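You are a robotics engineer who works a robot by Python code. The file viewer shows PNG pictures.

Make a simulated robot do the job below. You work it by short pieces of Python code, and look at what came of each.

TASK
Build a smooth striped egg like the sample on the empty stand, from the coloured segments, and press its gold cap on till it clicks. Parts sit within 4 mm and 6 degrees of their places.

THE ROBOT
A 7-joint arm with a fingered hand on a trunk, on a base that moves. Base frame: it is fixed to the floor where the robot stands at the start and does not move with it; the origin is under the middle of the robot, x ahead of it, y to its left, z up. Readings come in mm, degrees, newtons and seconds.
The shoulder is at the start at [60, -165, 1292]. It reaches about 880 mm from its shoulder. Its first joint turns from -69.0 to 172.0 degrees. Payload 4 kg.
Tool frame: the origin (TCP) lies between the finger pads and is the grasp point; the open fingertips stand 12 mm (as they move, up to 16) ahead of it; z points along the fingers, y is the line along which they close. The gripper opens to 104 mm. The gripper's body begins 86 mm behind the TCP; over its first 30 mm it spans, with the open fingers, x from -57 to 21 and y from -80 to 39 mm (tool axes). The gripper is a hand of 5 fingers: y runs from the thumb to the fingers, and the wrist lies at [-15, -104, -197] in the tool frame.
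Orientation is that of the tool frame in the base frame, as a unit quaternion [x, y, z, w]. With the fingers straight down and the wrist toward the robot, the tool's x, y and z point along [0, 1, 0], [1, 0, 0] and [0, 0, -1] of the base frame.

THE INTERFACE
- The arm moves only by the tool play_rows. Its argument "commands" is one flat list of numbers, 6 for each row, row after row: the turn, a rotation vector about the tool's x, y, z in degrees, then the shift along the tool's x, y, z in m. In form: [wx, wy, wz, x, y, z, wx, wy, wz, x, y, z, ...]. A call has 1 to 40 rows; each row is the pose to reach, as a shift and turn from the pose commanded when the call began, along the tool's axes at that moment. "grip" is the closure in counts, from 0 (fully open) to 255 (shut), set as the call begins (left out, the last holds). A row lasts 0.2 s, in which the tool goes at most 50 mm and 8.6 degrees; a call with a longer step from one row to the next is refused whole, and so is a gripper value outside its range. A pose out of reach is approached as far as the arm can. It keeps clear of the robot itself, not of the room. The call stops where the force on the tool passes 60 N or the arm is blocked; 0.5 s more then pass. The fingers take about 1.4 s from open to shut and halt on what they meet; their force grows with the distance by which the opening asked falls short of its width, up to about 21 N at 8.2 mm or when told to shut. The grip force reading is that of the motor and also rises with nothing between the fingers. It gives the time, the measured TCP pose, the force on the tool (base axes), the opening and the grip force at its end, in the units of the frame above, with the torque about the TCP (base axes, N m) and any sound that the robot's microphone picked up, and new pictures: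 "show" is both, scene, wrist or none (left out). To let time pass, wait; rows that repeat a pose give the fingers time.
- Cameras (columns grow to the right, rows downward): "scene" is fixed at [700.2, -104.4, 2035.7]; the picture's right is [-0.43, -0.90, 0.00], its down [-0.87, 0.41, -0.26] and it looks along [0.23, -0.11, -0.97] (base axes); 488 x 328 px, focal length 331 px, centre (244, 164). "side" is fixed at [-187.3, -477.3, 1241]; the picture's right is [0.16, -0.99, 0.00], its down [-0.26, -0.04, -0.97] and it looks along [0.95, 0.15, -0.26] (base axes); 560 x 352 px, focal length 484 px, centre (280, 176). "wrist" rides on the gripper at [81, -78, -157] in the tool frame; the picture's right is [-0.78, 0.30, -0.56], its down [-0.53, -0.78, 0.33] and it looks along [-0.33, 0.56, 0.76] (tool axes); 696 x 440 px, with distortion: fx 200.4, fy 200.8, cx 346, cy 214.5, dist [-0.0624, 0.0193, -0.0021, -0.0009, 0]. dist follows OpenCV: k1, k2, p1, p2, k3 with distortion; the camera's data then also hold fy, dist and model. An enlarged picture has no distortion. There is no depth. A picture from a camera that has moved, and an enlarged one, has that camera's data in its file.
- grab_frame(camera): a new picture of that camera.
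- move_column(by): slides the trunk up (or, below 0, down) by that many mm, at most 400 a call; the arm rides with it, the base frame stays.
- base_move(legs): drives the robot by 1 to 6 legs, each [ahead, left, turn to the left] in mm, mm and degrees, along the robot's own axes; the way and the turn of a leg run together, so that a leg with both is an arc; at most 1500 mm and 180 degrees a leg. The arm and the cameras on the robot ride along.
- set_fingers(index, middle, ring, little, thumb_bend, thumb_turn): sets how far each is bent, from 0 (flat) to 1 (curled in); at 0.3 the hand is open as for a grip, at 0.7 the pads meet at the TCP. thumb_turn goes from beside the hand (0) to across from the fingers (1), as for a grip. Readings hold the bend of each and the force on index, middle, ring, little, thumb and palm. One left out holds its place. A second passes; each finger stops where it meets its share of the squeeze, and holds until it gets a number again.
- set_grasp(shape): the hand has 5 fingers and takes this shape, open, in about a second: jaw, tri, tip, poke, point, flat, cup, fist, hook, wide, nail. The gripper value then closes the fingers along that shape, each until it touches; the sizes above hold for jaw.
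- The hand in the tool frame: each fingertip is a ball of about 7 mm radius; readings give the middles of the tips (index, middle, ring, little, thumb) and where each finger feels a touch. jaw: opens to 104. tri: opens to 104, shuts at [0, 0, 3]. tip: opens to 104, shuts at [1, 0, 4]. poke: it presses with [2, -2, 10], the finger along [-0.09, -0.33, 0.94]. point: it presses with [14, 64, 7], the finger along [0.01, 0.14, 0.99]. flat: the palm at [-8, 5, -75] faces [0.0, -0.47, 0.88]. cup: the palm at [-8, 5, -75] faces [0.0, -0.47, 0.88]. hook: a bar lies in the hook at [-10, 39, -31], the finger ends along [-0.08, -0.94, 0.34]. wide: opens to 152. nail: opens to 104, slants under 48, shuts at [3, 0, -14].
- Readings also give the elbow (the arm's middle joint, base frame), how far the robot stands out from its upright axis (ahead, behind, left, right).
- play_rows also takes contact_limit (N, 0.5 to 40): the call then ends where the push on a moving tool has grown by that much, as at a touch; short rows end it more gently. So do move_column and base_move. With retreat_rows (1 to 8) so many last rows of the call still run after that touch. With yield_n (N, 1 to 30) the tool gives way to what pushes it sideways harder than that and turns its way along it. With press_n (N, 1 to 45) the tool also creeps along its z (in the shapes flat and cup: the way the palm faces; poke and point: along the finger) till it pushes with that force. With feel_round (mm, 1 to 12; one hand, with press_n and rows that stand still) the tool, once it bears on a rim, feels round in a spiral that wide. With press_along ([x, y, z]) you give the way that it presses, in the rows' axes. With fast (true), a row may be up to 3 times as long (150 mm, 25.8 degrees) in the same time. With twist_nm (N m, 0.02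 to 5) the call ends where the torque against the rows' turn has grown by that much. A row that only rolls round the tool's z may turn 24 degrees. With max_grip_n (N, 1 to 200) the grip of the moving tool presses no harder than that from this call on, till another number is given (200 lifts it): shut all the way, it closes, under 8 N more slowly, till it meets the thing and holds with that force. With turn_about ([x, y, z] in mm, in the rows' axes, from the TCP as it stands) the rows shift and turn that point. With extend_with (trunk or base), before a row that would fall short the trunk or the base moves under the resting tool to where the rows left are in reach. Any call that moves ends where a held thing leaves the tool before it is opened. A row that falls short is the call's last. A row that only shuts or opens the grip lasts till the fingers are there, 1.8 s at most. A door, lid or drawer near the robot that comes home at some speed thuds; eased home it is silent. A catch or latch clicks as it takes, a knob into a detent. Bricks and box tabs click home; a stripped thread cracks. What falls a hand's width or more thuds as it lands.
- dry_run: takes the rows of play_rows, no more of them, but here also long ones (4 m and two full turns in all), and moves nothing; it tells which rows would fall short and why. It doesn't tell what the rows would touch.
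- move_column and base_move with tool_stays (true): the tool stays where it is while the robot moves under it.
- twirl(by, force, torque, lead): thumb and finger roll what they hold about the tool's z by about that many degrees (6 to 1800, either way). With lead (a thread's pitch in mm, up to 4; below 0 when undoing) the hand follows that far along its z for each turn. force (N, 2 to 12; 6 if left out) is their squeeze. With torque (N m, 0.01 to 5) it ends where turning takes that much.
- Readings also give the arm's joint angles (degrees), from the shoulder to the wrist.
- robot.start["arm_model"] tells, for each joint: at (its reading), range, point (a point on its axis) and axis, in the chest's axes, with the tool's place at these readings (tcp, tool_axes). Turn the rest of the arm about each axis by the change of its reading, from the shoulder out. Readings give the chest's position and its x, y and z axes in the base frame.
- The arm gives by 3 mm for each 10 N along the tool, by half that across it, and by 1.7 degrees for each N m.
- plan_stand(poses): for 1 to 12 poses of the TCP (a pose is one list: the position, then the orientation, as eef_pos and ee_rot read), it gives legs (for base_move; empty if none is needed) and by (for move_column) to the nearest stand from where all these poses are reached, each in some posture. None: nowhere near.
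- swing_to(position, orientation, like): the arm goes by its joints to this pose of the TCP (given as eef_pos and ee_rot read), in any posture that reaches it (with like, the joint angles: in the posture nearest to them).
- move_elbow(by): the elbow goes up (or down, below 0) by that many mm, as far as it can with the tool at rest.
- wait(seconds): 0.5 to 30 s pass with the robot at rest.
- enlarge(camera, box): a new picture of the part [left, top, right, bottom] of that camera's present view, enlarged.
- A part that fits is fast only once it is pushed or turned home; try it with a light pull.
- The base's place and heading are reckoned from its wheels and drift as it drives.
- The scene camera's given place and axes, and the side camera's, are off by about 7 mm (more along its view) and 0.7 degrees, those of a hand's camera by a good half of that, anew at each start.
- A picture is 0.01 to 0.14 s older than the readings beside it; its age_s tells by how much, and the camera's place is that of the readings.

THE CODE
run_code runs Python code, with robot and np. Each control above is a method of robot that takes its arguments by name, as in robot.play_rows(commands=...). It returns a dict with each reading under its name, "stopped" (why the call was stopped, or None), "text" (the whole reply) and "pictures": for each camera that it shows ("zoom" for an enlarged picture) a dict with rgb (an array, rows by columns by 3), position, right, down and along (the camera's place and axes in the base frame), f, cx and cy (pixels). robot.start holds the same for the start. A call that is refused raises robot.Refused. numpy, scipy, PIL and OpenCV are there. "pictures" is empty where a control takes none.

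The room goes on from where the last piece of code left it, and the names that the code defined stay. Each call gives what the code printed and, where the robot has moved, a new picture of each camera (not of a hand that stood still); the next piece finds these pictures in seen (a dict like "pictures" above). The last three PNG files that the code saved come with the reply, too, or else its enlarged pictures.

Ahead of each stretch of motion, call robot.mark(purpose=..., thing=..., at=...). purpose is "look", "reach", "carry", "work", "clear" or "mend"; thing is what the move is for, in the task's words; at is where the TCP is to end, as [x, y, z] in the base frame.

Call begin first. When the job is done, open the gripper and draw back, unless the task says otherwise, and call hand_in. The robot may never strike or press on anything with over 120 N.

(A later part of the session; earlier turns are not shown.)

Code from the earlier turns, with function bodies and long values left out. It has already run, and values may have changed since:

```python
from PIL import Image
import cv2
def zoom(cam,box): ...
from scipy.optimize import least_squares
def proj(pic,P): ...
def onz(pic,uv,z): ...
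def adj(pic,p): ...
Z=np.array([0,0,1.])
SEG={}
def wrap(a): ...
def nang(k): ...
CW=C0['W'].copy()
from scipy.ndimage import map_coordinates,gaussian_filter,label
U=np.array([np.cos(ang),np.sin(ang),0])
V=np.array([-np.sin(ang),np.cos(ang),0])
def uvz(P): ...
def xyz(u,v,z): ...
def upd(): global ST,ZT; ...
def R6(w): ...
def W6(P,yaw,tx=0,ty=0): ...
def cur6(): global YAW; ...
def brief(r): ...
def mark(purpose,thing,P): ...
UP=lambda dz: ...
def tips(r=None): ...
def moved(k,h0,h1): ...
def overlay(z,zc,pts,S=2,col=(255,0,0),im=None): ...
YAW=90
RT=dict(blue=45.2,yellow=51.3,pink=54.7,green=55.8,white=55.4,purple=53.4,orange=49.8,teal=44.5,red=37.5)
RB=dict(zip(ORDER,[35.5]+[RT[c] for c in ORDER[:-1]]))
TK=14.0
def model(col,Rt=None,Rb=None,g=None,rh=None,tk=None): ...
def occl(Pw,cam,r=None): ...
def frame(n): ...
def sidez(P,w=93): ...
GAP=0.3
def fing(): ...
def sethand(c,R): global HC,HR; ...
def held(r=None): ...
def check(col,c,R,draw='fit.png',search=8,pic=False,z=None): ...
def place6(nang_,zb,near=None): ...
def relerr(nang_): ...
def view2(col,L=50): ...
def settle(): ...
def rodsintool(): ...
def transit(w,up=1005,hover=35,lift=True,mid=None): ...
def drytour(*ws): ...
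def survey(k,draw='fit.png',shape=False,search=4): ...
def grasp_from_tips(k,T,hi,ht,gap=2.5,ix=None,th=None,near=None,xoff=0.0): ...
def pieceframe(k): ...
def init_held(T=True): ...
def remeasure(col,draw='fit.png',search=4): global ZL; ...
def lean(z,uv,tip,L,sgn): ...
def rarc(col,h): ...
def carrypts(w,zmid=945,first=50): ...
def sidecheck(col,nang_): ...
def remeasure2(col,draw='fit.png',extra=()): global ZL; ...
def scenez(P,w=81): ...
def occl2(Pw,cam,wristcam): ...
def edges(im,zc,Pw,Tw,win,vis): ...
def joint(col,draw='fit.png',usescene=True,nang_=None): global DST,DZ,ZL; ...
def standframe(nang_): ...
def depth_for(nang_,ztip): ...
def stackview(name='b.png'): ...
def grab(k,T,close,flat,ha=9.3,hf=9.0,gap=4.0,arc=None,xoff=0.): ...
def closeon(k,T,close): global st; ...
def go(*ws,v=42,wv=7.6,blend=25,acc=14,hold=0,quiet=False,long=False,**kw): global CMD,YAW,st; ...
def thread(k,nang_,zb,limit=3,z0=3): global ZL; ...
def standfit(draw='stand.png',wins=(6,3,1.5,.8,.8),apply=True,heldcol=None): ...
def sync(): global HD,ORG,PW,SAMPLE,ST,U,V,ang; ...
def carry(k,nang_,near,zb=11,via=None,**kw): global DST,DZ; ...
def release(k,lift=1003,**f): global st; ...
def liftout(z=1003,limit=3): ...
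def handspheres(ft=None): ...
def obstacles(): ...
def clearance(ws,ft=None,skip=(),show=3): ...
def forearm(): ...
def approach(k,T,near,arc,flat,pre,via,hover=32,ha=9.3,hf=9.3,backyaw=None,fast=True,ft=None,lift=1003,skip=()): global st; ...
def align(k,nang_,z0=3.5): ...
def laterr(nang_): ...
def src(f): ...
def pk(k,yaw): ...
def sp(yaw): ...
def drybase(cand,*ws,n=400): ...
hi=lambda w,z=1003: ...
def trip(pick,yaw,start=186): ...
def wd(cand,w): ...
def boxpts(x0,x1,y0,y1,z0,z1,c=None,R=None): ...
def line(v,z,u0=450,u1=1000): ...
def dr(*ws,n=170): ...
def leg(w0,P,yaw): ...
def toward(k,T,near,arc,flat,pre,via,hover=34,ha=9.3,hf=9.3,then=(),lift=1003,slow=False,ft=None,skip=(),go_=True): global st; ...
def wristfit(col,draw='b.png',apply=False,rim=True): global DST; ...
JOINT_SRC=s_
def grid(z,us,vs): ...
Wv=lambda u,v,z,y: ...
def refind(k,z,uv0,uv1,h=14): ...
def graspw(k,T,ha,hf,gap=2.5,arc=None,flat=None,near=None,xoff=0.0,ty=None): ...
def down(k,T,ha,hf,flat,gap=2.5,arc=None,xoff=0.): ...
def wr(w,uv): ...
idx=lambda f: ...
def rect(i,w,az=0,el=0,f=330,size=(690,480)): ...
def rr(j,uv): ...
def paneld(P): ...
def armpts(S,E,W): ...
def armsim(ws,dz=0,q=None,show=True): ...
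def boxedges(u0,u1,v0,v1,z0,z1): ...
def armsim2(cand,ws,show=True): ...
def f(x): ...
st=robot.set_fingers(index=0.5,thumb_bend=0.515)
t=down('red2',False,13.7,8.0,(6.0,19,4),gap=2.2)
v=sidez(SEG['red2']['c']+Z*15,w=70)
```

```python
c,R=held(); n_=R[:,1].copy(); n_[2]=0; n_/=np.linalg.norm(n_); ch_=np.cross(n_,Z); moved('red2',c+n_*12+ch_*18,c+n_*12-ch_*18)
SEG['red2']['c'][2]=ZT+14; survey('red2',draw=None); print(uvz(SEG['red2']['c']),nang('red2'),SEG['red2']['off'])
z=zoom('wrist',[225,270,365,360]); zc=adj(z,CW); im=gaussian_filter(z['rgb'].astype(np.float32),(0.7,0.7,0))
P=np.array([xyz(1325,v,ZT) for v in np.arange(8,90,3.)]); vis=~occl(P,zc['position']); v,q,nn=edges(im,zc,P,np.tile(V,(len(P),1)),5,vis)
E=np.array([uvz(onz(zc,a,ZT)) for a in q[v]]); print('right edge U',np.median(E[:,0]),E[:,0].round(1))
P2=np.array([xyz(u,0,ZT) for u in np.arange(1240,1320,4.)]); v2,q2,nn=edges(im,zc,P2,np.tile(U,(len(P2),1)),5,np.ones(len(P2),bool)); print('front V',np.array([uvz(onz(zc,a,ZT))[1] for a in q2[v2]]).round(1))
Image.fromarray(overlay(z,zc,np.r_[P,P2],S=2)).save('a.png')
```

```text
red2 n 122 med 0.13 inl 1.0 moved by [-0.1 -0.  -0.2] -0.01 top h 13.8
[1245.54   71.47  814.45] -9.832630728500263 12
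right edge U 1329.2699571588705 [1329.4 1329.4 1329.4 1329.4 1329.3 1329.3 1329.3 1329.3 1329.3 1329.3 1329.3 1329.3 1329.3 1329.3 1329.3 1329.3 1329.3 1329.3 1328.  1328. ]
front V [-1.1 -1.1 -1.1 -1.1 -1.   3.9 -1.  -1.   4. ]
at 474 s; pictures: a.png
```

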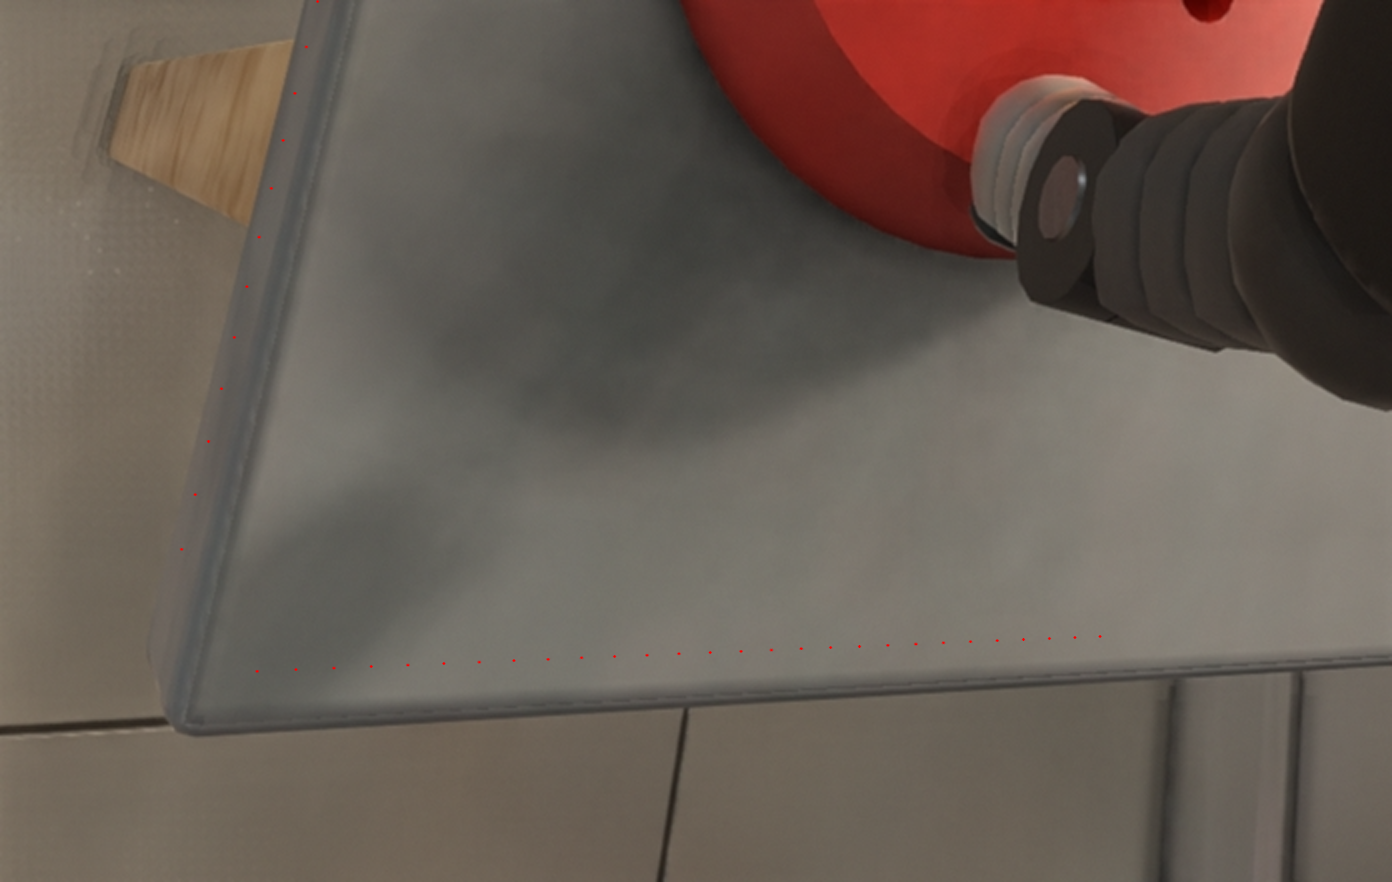

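```python
def flatpose(c,n,T,hf,ha,gapf=0.,near=None,ty=0.,flat=None,z0=None):
    """flat-side ball on the piece's axis, gapf off the flat face, at height hf; arc-side ball on the axis at height ha"""
    ft=np.array(st['fingertips']); fa,ff=(ft[0],ft[4]) if T else (ft[4],ft[0]); ff=ff if flat is None else np.array(flat,float); d=n if T else -n; nr=YAW if near is None else near
    yaw0=nr+wrap(np.degrees(np.arctan2(d@V,d@U))-nr); f=lambda a:(lambda v:[v@np.cross(d,Z),v[2]-(ha-hf)])(R6([0,0,0,a[0],a[1],ty])@(fa-ff))
    a=least_squares(f,[yaw0,0]).x; R=R6([0,0,0,a[0],a[1],ty]); P=c-n*(7-GAP+gapf); P[2]=(c[2]-TK if z0 is None else z0)+hf
    return W6(P-R@ff,a[0],a[1],ty)
g=SEG['red2']; c=g['c'].copy(); n=g['n'].copy(); push=(1335-44.2-uvz(c)[0])/(n@U); print(push)
mark('mend','red segment',c+n*push); CMD=None
st=robot.set_fingers(index=0.555,thumb_bend=0.485); fing(); settle(); pieceframe('red2')
w1=flatpose(c,n,False,17.5,22.5,gapf=5); w2=flatpose(c,n,False,9.3,10,gapf=4.5); w3=flatpose(c+n*(push-4.5),n,False,9.3,10,gapf=0)
for w in(w1,w2,w3): print(uvz(w[:3]),w[3:],((w[:3]+np.array(st['fingertips'])[[0,4]]@R6(w).T-c)@frame(n)).round(1).tolist())
w4=flatpose(c+n*push,n,False,8.5,-1.5,gapf=4); print(dr(w1,w2,w3,w4,w4+UP(30))); q=armsim([cur6(),w1,w2,w3,w4,w4+UP(30)])
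```

```text
45.93542547471505
475.5 bend [0.55, 0.95, 0.95, 0.95, 0.5, 1.0] ix [6.0, 26.6, 4.5] th [0.0, -35.7, 2.6] ff [0.0, 0.0, 0.0, 0.1, 0.0, 0.1] 0.0 None
tips in piece frame [[-2.3, -22.2, 1.3], [-13.3, 13.5, 57.9], [-26.0, 18.1, 63.4], [-36.6, 17.8, 68.3], [0.9, 39.8, 9.0]]
[1261.     72.29  823.76] [164.65   2.85   0.  ] [[0.0, -11.7, 3.5], [-0.0, 50.7, 8.5]]
[1261.82   72.12  813.73] [164.67  -1.1    0.  ] [[0.0, -11.2, -4.7], [0.0, 51.4, -4.0]]
[1307.08   64.27  813.73] [164.67  -1.1    0.  ] [[0.0, 34.7, -4.7], [0.0, 97.3, -4.0]]
every row is in reach
min to panel 91, sample 367, lowest 927, err 0
[[1261   72  824 1209 -210 1112  109  367  971    0]
 [1262   72  814 1209 -204 1100  117  378  954    0]
 [1307   64  814 1213 -182 1097  102  410  954    0]
 [1308   64  808 1212 -156 1075  118  437  927    0]
 [1308   64  838 1214 -164 1090   91  437  957    0]]
at 476 s; pictures: scene, wrist, side
```

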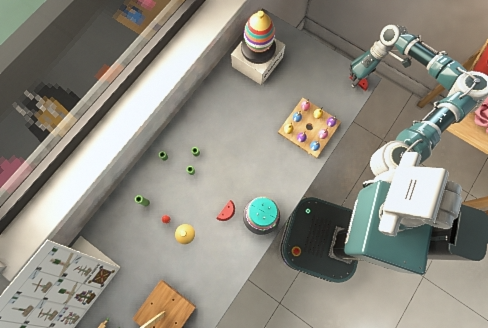

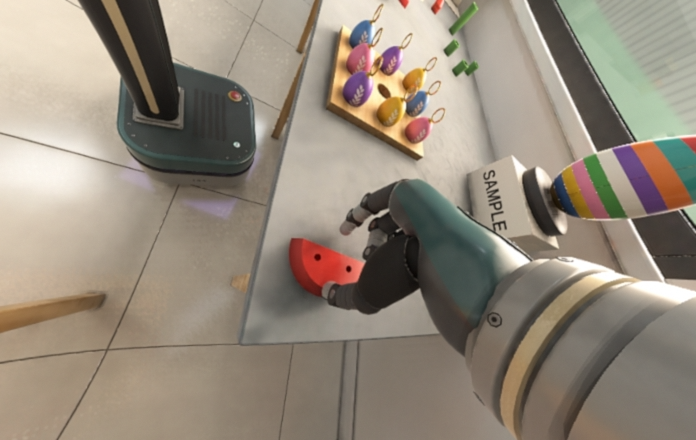

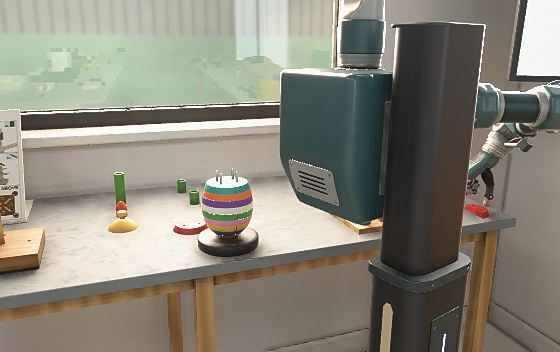

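```python
w1=flatpose(c,n,False,17.5,22.5,gapf=2.5); w2=flatpose(c,n,False,9.3,10,gapf=2); w3=flatpose(c+n*push,n,False,9.3,10,gapf=-3)
go(w1,w2,w3,v=7,wv=4,blend=2,acc=5,hold=1); settle(); fing()
g['c']=c+n*push; survey('red2',search=6); pieceframe('red2'); print(uvz(g['c']),nang('red2'),'overhang',uvz(g['c'])[0]+44.2-1331)
v=sidez(g['c']+Z*10+U*15,w=70); Image.fromarray(v[0]['rgb']).save('b.png')
```

```text
t 478.5 stopped None uvz [1311.76   62.81  814.4 ] yaw/tilt [164.78  -1.26  -0.05] F [-0.6, -0.3, -0.3] T [0.0, 0.02, -0.02] w 48.4 ff [0.2, 0.0, 0.0, 0.0, 0.1, 0.0] q [  97.  118. -113.   64.  129.  -90. -118.] elbow [1212. -185. 1103.]
    ["joints allow a turn about the tool's z of: [300.0, -70.0]", 'stops so far: 1']
478.5 bend [0.55, 0.95, 0.95, 0.95, 0.5, 1.0] ix [6.0, 26.6, 4.5] th [0.0, -35.7, 2.6] ff [0.2, 0.0, 0.0, 0.0, 0.1, 0.0] 0.0 None
red2 n 136 med 0.17 inl 0.96 moved by [-0.4 -1.   1.5] 4.23 top h 15.3
tips in piece frame [[-0.1, -3.7, -5.9], [-9.3, 38.4, 46.5], [-21.9, 43.7, 51.7], [-32.3, 44.3, 56.7], [4.5, 58.7, -5.2]]
[1291.5    62.77  815.9 ] -5.60274048275247 overhang 4.702311950265312
at 479 s; pictures: scene, wrist, side, fit.png, b.png
```

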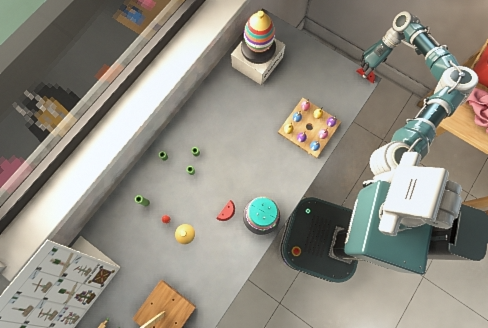

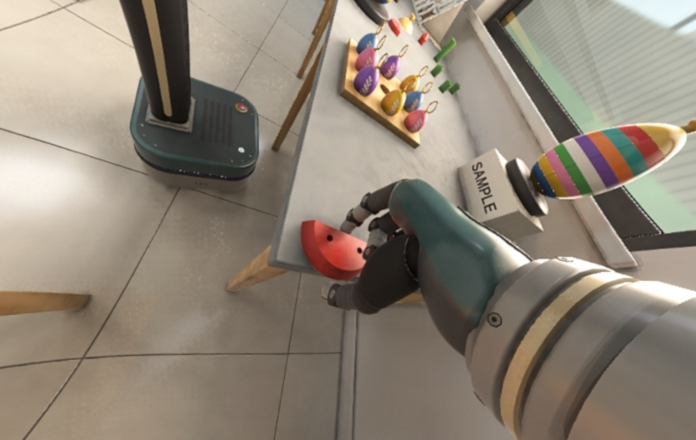

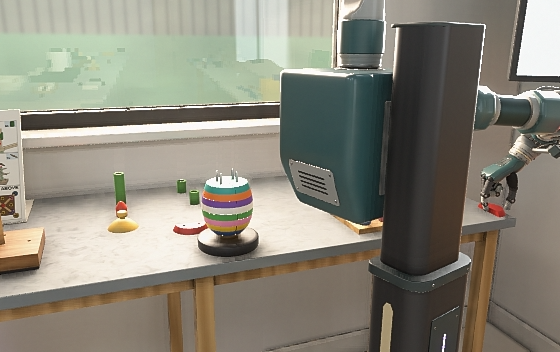

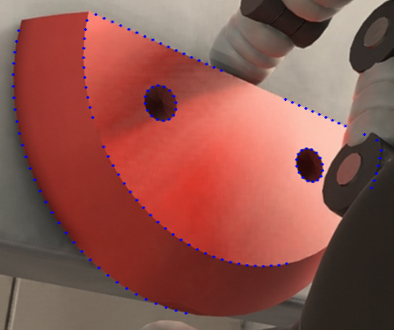

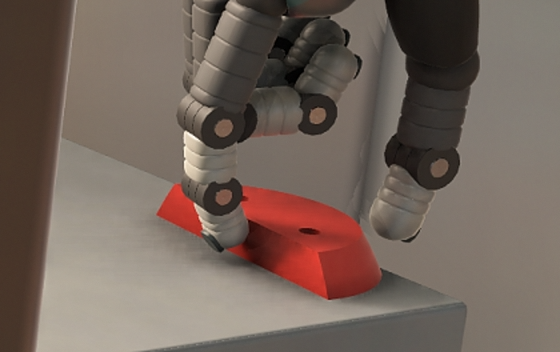

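```python
c=g['c'].copy(); n=g['n'].copy()
w4=flatpose(c,n,False,8.5,-1.8,gapf=-0.6); print(uvz(w4[:3]),w4[3:]); mark('reach','red segment',w4)
go(w4,v=6,wv=2.5,acc=5,hold=2); settle(); fing(); survey('red2',search=4); pieceframe('red2')
def sideballs(c,R,col,name='b.png',w=50):
    v=sidez(c+R[:,1]*25-Z*5,w=w); zc=v[1]; Pw=c+model(col)[0]@R.T; im=overlay(v[0],zc,Pw[::2],S=2,col=(0,0,255))
    for P in tips()[[0,4]]:
        q=proj(zc,P)*2-.5; cv2.circle(im,tuple(int(a*16) for a in q),int(16*2*7*zc['f']/((P-zc['position'])@zc['along'])),(0,255,0),1,cv2.LINE_AA,4)
    Image.fromarray(im).save(name)
sideballs(g['c'],frame(g['n']),'red')
```

```text
[1313.05   64.02  809.62] [168.82 -11.26   0.  ]
t 480.8 stopped None uvz [1309.08   64.57  811.  ] yaw/tilt [168.81 -11.32   0.24] F [-0.6, 0.0, -0.6] T [0.0, 0.0, -0.04] w 48.4 ff [0.0, 0.1, 0.1, 0.1, 0.2, 0.1] q [ 105.  112. -124.   49.  137. -101. -128.] elbow [1215. -143. 1088.]
    ['mean force: [-0.03, 0.46, 0.0]', "joints allow a turn about the tool's z of: [310.0, -50.0]", 'stops so far: 1']
480.8 bend [0.55, 0.95, 0.95, 0.95, 0.5, 1.0] ix [6.0, 26.6, 4.5] th [0.0, -35.7, 2.6] ff [0.0, 0.1, 0.1, 0.1, 0.2, 0.1] 0.0 None
red2 n 132 med 0.17 inl 0.94 moved by [ 1.1  1.9 -1.1] -0.01 top h 14.1
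tips in piece frame [[0.4, -6.7, -5.8], [-11.3, 43.2, 38.7], [-24.1, 48.5, 43.1], [-34.6, 49.3, 48.2], [0.5, 55.1, -16.1]]
at 481 s; pictures: scene, wrist, side, fit.png, b.png
```

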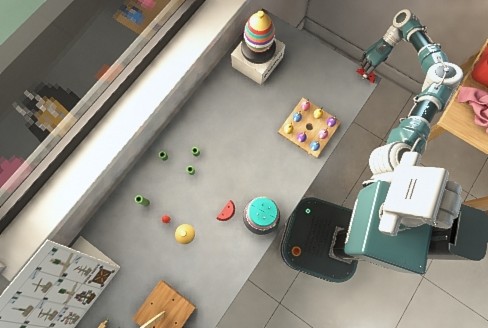

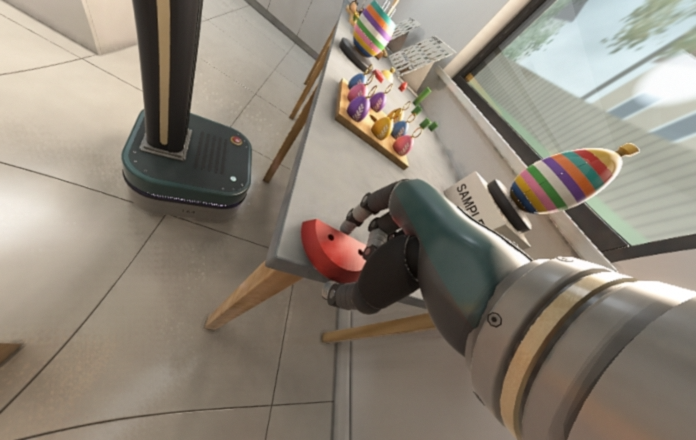

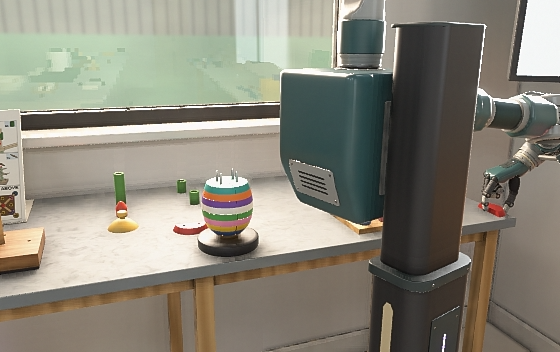

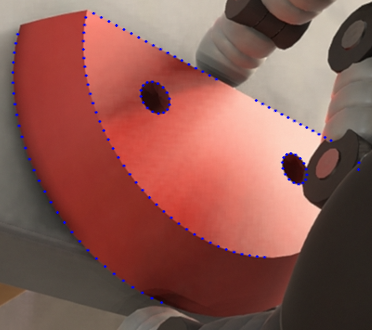

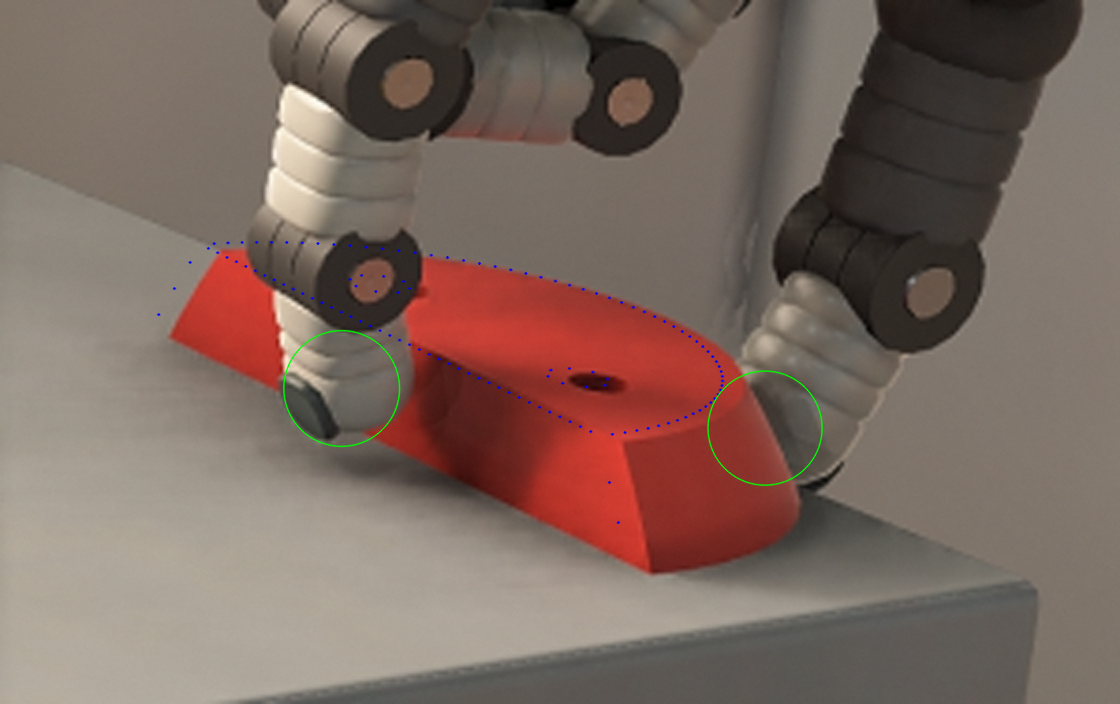

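```python
st=robot.set_fingers(index=0.655); fing(); settle(); sethand(g['c']+g['n']*5,frame(g['n'])); c,R=remeasure('red',search=6); brief(st); sideballs(c,R,'red')
```

```text
482.1 bend [0.64, 0.95, 0.95, 0.95, 0.49, 1.0] ix [7.2, 14.9, 5.0] th [-0.4, -39.7, 2.6] ff [7.2, 0.0, 0.1, 0.0, 7.0, 0.0] 7.4 [[6.8, 11.3, 3.8], None, None, None, [-0.7, -34.2, 4.9]]
n 120 med 0.1 inl 0.97 arc up / roll [-2.   0.1] top h 15.1 tips in piece frame [[1.6, -2.4, -9.2], [1.8, 52.4, -15.6]]
slip [0.67 2.   0.98] [-2.02 -0.19  2.55]
t 482.1 stopped None uvz [1311.19   65.86  808.58] yaw/tilt [168.75 -11.16   0.41] F [-0.1, 0.4, 2.1] T [-0.05, -0.03, -0.02] w 39.2 ff [7.2, 0.0, 0.1, 0.0, 7.0, 0.0] q [ 105.  112. -124.   49.  137. -101. -128.] elbow [1215. -143. 1088.]
    ['mean force: [0.24, 0.1, 0.51]', 'touch: [[6.8, 11.3, 3.8], -, -, -, [-0.7, -34.2, 4.9]]', 'stops so far: 1']
at 482 s; pictures: scene, wrist, side, fit.png, b.png
```

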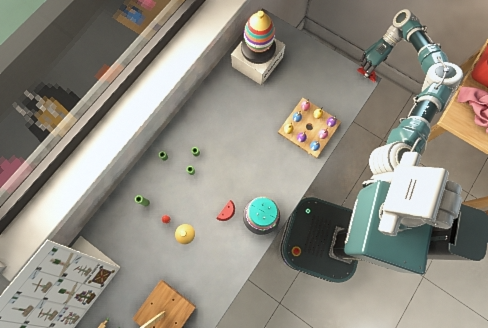

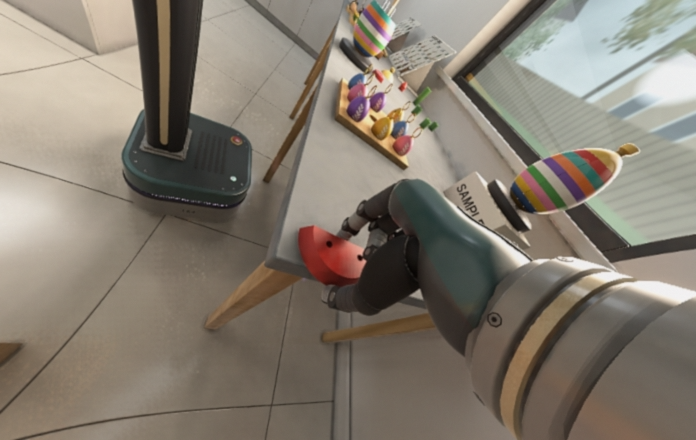

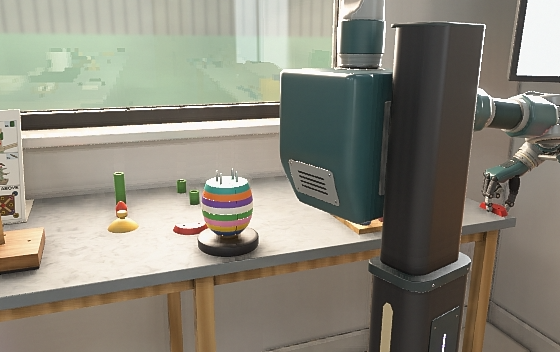

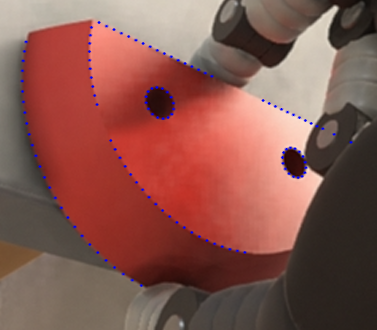

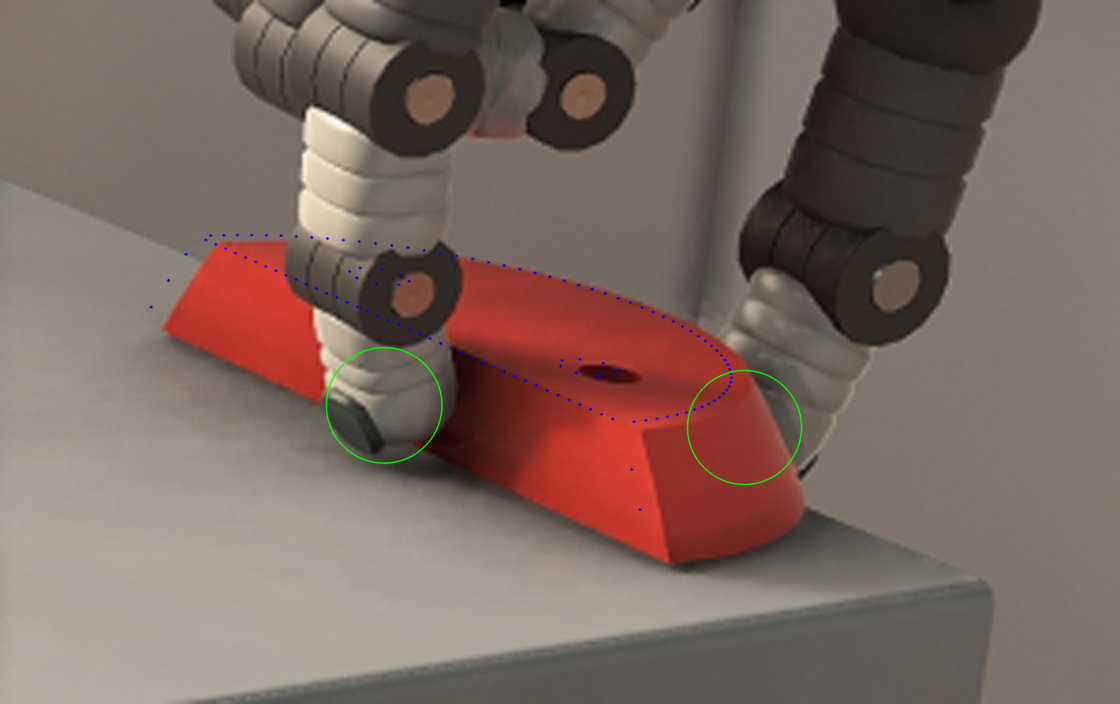

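```python
def sample(n=10):
    T=[];F=[]
    for i in range(n):
        r=robot.grab_frame(camera='side')
        if r.get('touch'): T.append([t if t else [np.nan]*3 for t in r['touch']])
        if 'force' in r: F.append(r['force'])
    return np.array(T,float),np.array(F),r
T_,F_,r=sample(6); print(r.keys()); print(T_[:,[0,4]] if len(T_) else None,F_)
```

```text
dict_keys(['stopped', 'text', 'taken', 'pictures'])
None []
at 482 s; pictures: none, as the robot has not moved
```

```python
def sample(n=8):
    T=[];F=[];G=[]
    for i in range(n):
        r=robot.dry_run(commands=[0,0,0,0,0,0.])
        if r.get('touch'): T.append([t if t else [np.nan]*3 for t in r['touch']]); G.append(r['fingertips'])
        if 'force' in r: F.append(r['force'])
    return np.array(T,float),np.array(F),np.array(G),r
T_,F_,G_,r=sample(8); print(r.keys(),r['text'][:300]); print(T_[:,[0,4]] if len(T_) else None,F_)
```

```text
dict_keys(['stopped', 'text', 'every row is in reach', 'fingertips at the last pose, as now bent (base frame)', 'pictures']) every row is in reach
fingertips at the last pose, as now bent (base frame): [[1136.0, -857.0, 808.0], [1164.0, -886.0, 856.0], [1179.0, -885.0, 860.0], [1188.0, -882.0, 866.0], [1161.0, -905.0, 800.0]]
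None []
at 482 s; pictures: scene, wrist, side
```

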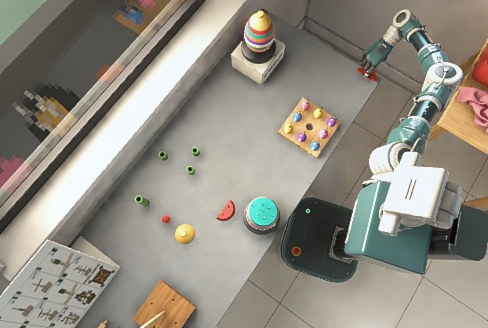

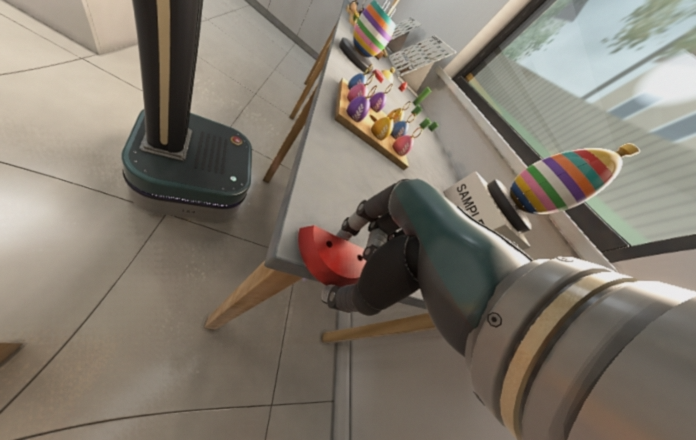

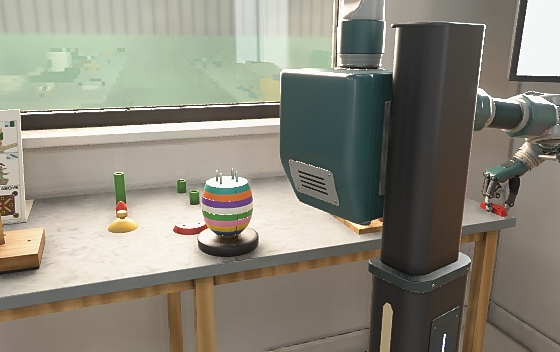

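```python
mark('mend','red segment',cur6())
c,R=held(); st=robot.set_fingers(index=0.555); fing(); settle()
g['c']=np.r_[c[:2],ZT+14]; n_=R[:,1].copy(); n_[2]=0; g['n']=n_/np.linalg.norm(n_); survey('red2',search=5); pieceframe('red2'); print(uvz(g['c']),nang('red2'),'overhang',uvz(g['c'])[0]+44.2-1331, st['force'])
```

```text
483.5 bend [0.55, 0.95, 0.95, 0.95, 0.5, 1.0] ix [6.6, 26.1, 4.3] th [-1.5, -37.2, 2.6] ff [0.1, 0.0, 0.0, 0.1, 0.0, 0.0] 0.0 None
red2 n 21 med 1.71 inl 0.33 moved by [-2.9 -2.4  1.9] 4.44 top h 15.9
tips in piece frame [[-4.4, -13.3, -7.6], [-10.6, 37.2, 36.9], [-22.8, 44.1, 41.3], [-33.0, 46.1, 46.4], [1.4, 49.4, -18.2]]
[1297.9    59.6   816.48] 1.3715800908188853 overhang 11.09932756419198 [0.1, 0.8, -0.7]
at 483 s; pictures: scene, wrist, side, fit.png
```

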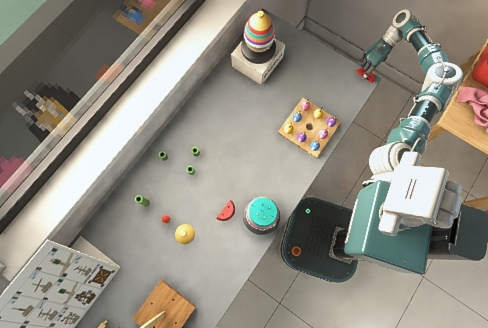

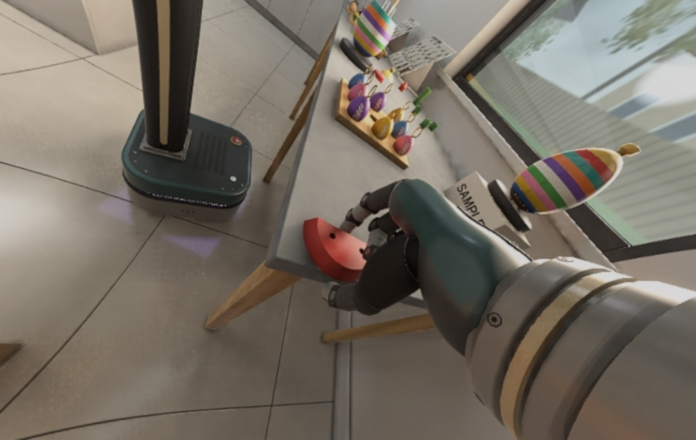

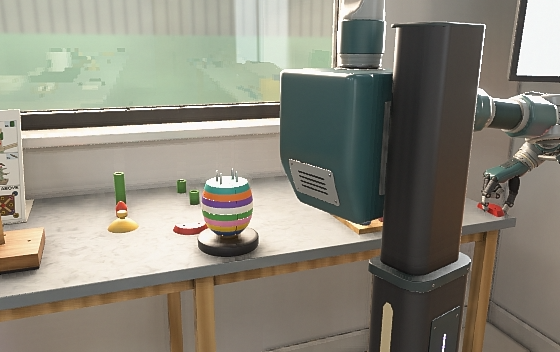

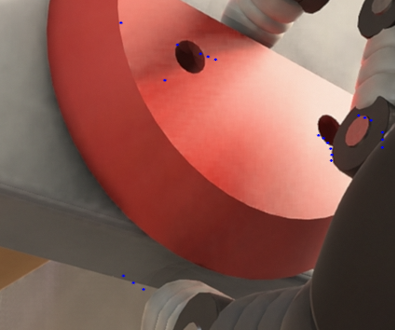

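```python
g['c']=xyz(1289,64,ZT+14); g['n']=U*np.cos(np.radians(-4))+V*np.sin(np.radians(-4))
survey('red2',search=5); survey('red2',search=3); pieceframe('red2'); print(uvz(g['c']),nang('red2'),'overhang',uvz(g['c'])[0]+44.2-1331)
print('thumb U',uvz(tips()[4]))
```

```text
red2 n 127 med 0.13 inl 0.98 moved by [1.5 0.7 0.5] -2.16 top h 14.5
red2 n 127 med 0.13 inl 0.98 moved by [-0. -0.  0.] -0.0 top h 14.5
tips in piece frame [[2.4, -4.4, -6.3], [-10.4, 44.8, 38.2], [-23.3, 50.1, 42.6], [-33.7, 50.7, 47.7], [-0.0, 58.5, -16.9]]
[1289.14   65.62  815.16] -6.166354795887998 overhang 2.3443944148614264
thumb U [1347.3    59.38  798.28]
at 483 s; pictures: fit.png
```

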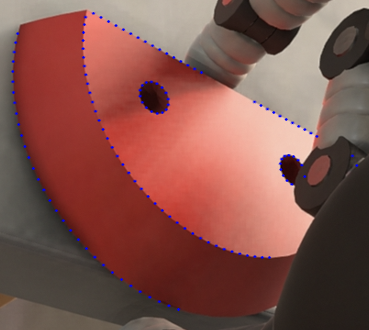

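```python
c=g['c'].copy(); n=g['n'].copy()
w5=flatpose(c,n,False,8.0,-4.9,gapf=-1.8); print(uvz(w5[:3]),w5[3:],cur6()[3:]); mark('reach','red segment',w5)
go(w5,v=4,wv=2,acc=5,hold=2,quiet=True); settle(); survey('red2',search=3,draw=None); pieceframe('red2')
t=(tips()-g['c'])@frame(g['n']); assert -6.2<t[4,2]+14<-3.9
st=robot.set_fingers(index=0.655); fing(); settle(); sethand(g['c']+g['n']*6,frame(g['n'])); c,R=remeasure('red',search=6); brief(st); sideballs(c,R,'red')
```

```text
[1311.47   66.35  807.34] [166.39 -13.29   0.  ] [168.7  -11.14   0.42]
red2 n 140 med 0.13 inl 0.97 moved by [-0.4  0.   0. ] -0.0 top h 14.5
tips in piece frame [[-0.1, -4.4, -6.2], [-10.4, 46.7, 36.8], [-23.0, 52.5, 41.2], [-33.3, 53.7, 46.4], [-0.3, 58.1, -18.8]]
485.6 bend [0.63, 0.95, 0.95, 0.95, 0.47, 1.0] ix [5.0, 15.3, 5.1] th [-0.3, -39.0, 3.9] ff [6.4, 0.0, 0.0, 0.0, 6.2, 0.0] 6.5 [[3.4, 11.6, 4.1], None, None, None, [-1.3, -32.7, 2.1]]
n 118 med 0.1 inl 0.95 arc up / roll [-0.9  0.2] top h 15.1 tips in piece frame [[-0.5, -2.3, -9.9], [1.8, 51.3, -20.1]]
slip [0.22 2.49 0.57] [-0.92 -0.16  1.02]
t 485.6 stopped None uvz [1311.78   66.03  807.38] yaw/tilt [166.55 -13.03  -0.14] F [0.0, -0.7, 0.3] T [-0.02, -0.02, 0.0] w 39.3 ff [6.4, 0.0, 0.0, 0.0, 6.2, 0.0] q [ 107.  112. -126.   47.  139. -101. -127.] elbow [1212. -148. 1081.]
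    ['mean force: [-0.24, 0.31, 0.44]', 'touch: [[3.4, 11.6, 4.1], -, -, -, [-1.3, -32.7, 2.1]]', 'stops so far: 1']
at 486 s; pictures: scene, wrist, side, fit.png, b.png
```

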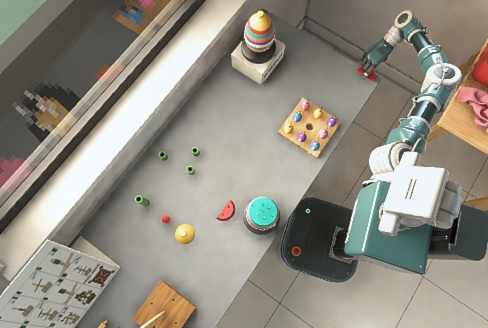

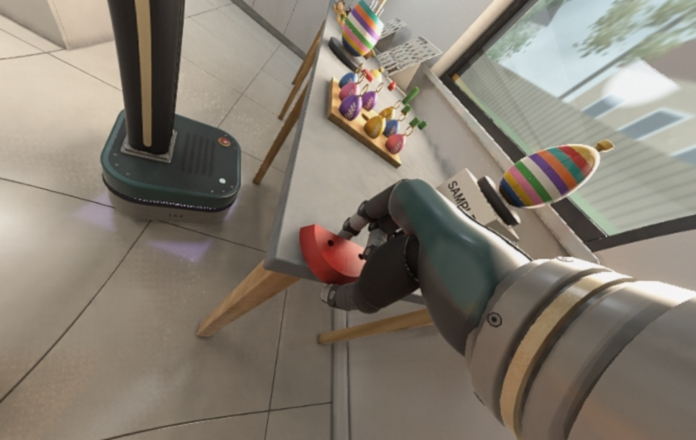

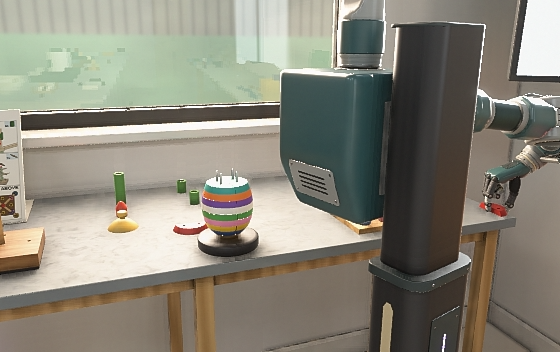

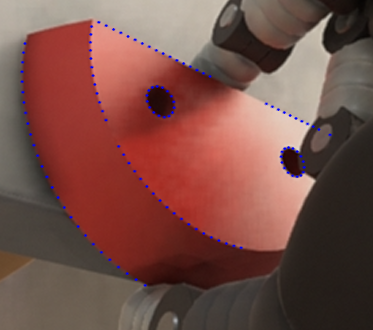

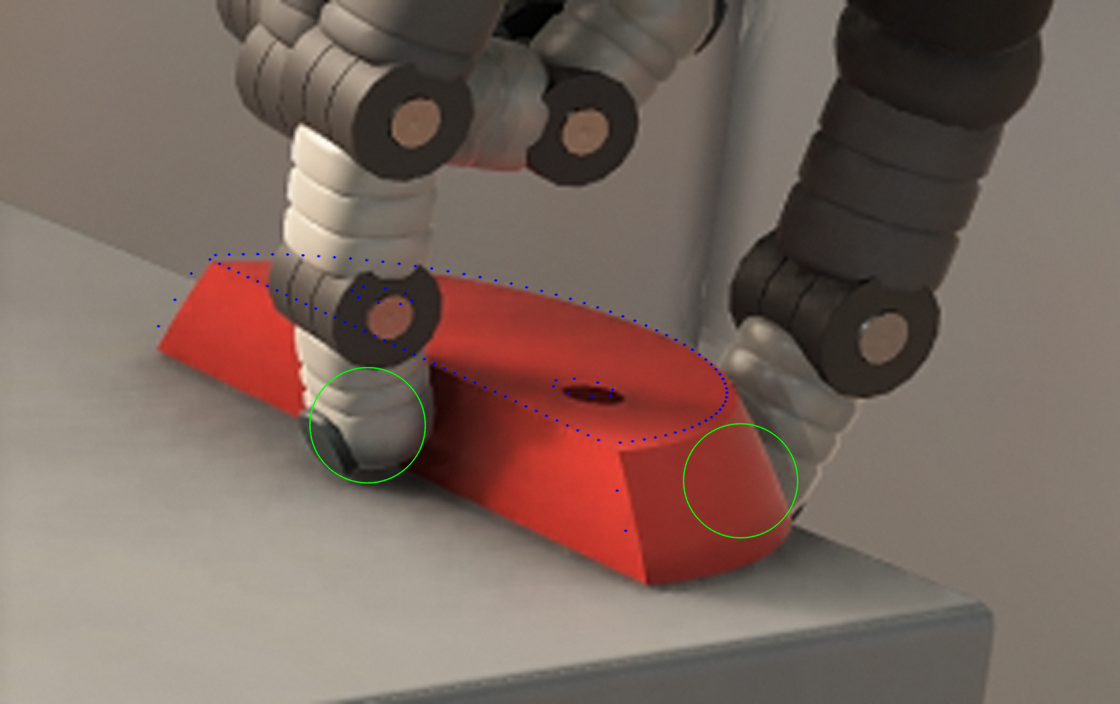

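```python
mark('carry','red segment',cur6()+UP(15))
go(cur6()+UP(15),v=3.5,acc=2,quiet=True); settle(); fing(); c,R=remeasure('red',search=6)
DST=np.zeros(3); DZ=0; e=place6(90,26,near=276); print(uvz(e[:3]),e[3:]); tx_=e[4]
a=cur6()+UP(8); a[:3]-=U*6
via=[W6(xyz(1240,90,862),166,tx_),W6(xyz(1150,140,915),168,tx_),W6(xyz(1000,210,965),178,tx_),W6(xyz(730,200,1008),215,tx_)]
print(clearance([cur6(),a,*via,e],show=4)); print(dr(a,*via,e,e+UP(-45))); q=armsim([cur6(),a,*via,e])
```

```text
486.9 bend [0.62, 0.95, 0.95, 0.95, 0.47, 1.0] ix [5.0, 15.8, 4.8] th [-1.1, -37.5, 4.1] ff [6.2, 0.0, 0.0, 0.0, 6.1, 0.2] 6.6 [[4.4, 10.8, 4.0], None, None, None, [-0.4, -33.0, 1.9]]
n 113 med 0.1 inl 0.97 arc up / roll [-0.6 -0.2] top h 30.5 tips in piece frame [[0.5, -2.3, -9.2], [0.6, 50.3, -20.0]]
slip [-1.04 -0.47 -0.34] [ 0.37  0.24 -1.59]
[ 569.38   99.21 1004.13] [269.78 -12.48  -0.14]
clearance [('egg', 19), ('rods', 23), ('trayeggs', 49), ('tray', 107)]
19.49413646291623
every row is in reach
min to panel 75, sample 131, lowest 945, err 0
[[1306   66  831 1215 -152 1087  100  437  945    0]
 [1210  107  880 1210 -196 1089   79  344  995    0]
 [1120  154  925 1214 -173 1090   97  253 1035    0]
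 [1030  196  955 1215 -116 1100  172  173 1045    0]
 [ 940  208  975 1207  -56 1119  220  133 1064    0]
 [ 850  204  989 1181   14 1141  223  143 1073    0]
 [ 760  201 1003 1127   89 1159  238  188 1073    0]
 [ 698  180 1007 1068  141 1157  284  207 1073    0]
 [ 650  150 1006 1004  176 1148  346  206 1073    0]
 [ 602  119 1005  927  197 1141  423  217 1073    0]]
at 487 s; pictures: scene, wrist, side, fit.png
```

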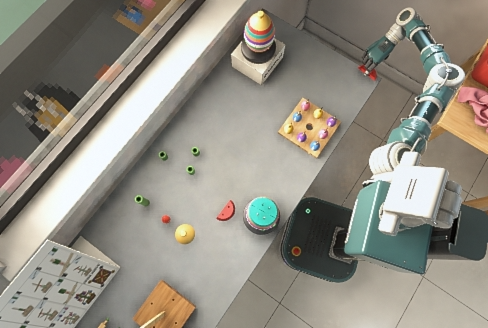

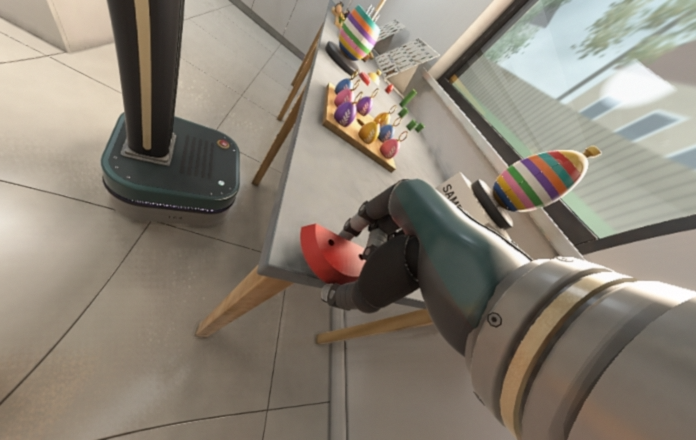

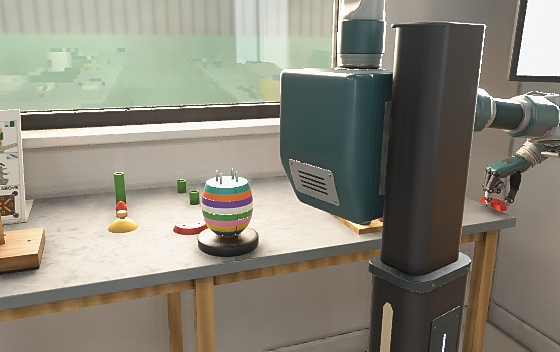

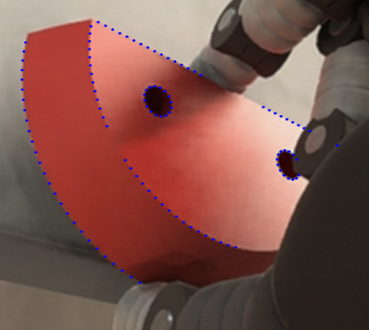

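```python
carry('red2',90,276,via=via,first=10)
```

```text
every row is in reach
t 493.9 stopped None uvz [566.63  98.34 992.  ] yaw/tilt [269.84 -12.27  -0.56] F [0.3, 0.8, -0.3] T [-0.05, 0.01, -0.01] w 39.1 ff [6.1, 0.0, 0.0, 0.0, 5.9, 0.1] q [ 94.  20. -89.  89. 143. -94. -90.] elbow [ 871.  203. 1150.]
    ['mean force: [0.01, -0.36, -0.37]', 'touch: [[4.3, 10.6, 4.1], -, -, -, [-1.1, -33.0, 0.7]]', "joints allow a turn about the tool's z of: [160.0, -90.0]", 'stops so far: 1']
493.9 bend [0.62, 0.95, 0.95, 0.95, 0.47, 1.0] ix [5.0, 15.8, 4.8] th [-1.1, -37.5, 4.1] ff [6.1, 0.0, 0.0, 0.0, 5.9, 0.1] 6.4 [[4.3, 10.6, 4.1], None, None, None, [-1.1, -33.0, 0.7]]
pts [109, 147, 8] 0 inl 0.98 arm offset [ 0.92 -3.14 -0.2 ] sd [0.69 0.24 0.39] slip [-0.31  0.18  0.27] [ 0.55 -0.37  0.11]
rel. to stand (chord, n, underside over tips) [-3.72  2.   12.09] rot [0.75 0.09 0.21]
at 494 s; pictures: scene, wrist, side, fit.png
```

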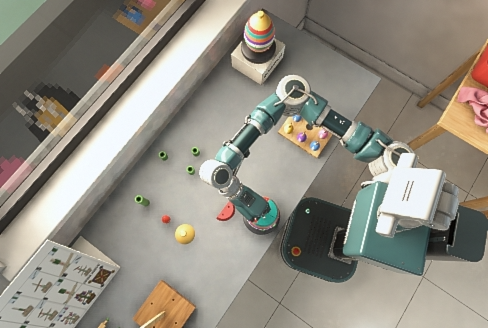

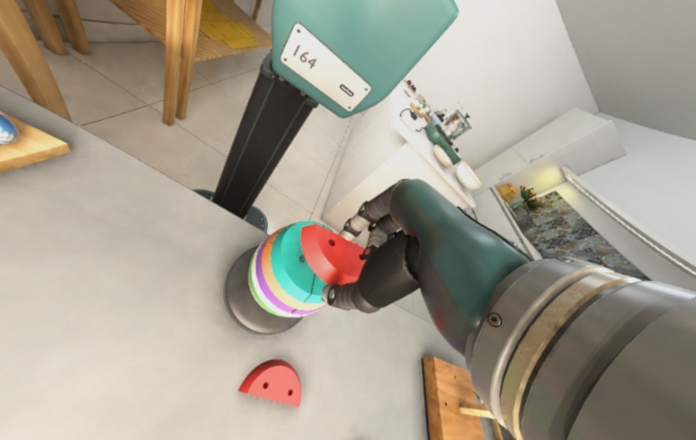

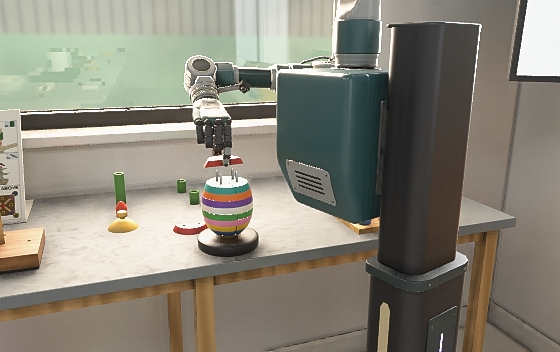

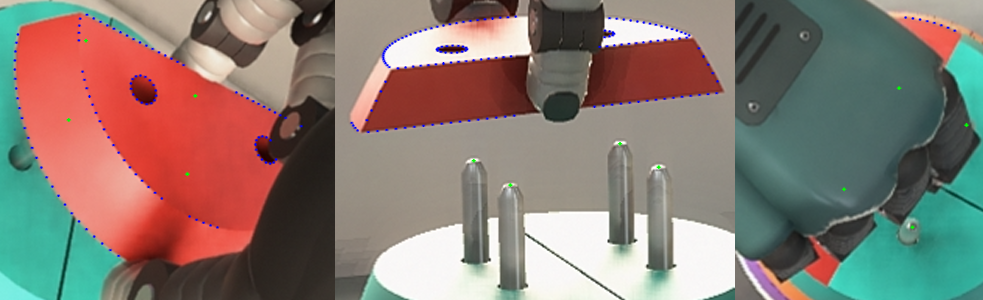

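```python
s_=JOINT_SRC.replace("extra=()):","extra=(),rim=False):")
s_=s_.replace("        def f(x):\n","""        if rim:
            a_=np.linspace(0,2*np.pi,160,endpoint=False); rg=np.stack([np.cos(a_),np.sin(a_),0*a_],1); RM=ST-Z*(134.5-14*NL)+rg*RT[ORDER[NL-1]]
            hull=cv2.convexHull(proj(zc,Pw).astype(np.float32)); uv=proj(zc,RM+x[6:9]); vis=~occl(RM+x[6:9],zc['position'])&np.array([cv2.pointPolygonTest(hull,tuple(map(float,q)),True)<-6 for q in uv])
            vm,qm,nm=edges(ims[0],zc,RM+x[6:9],np.cross(Z,rg),win,vis)
        def f(x):
""")
s_=s_.replace("            for (ze,ie,ue) in extra","            if rim: r.append((((proj(zc,RM+x[6:9])-qm)*nm).sum(1)*.5)[vm])\n            for (ze,ie,ue) in extra")
s_=s_.replace("    sethand(cc,R);","    if rim: print('rim points',int(vm.sum()),'res',np.round(np.median(np.abs((((proj(zc,RM+x[6:9])-qm)*nm).sum(1))[vm])),2)); Image.fromarray(overlay(ZL,zc,np.r_[(RM+x[6:9])[vm],rodtips()+x[6:9]-Z*(134.5-14*NL)],S=2)[60:760,60:960]).save('b.png')\n    sethand(cc,R);")
JOINT_SRC=s_; exec(s_)
joint('red',nang_=90,rim=True,usescene=False)
```

```text
pts [109, 148] 0 inl 0.98 arm offset [ 1.49 -2.7  -0.94] sd [0.25 0.11 0.37] slip [-0.31 -0.33 -0.46] [-0.07  0.03 -0.05]
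rim points 79 res 0.35
rel. to stand (chord, n, underside over tips) [-4.02  0.95 12.36] rot [0.69 0.12 0.17]
at 494 s; pictures: b.png, fit.png
```

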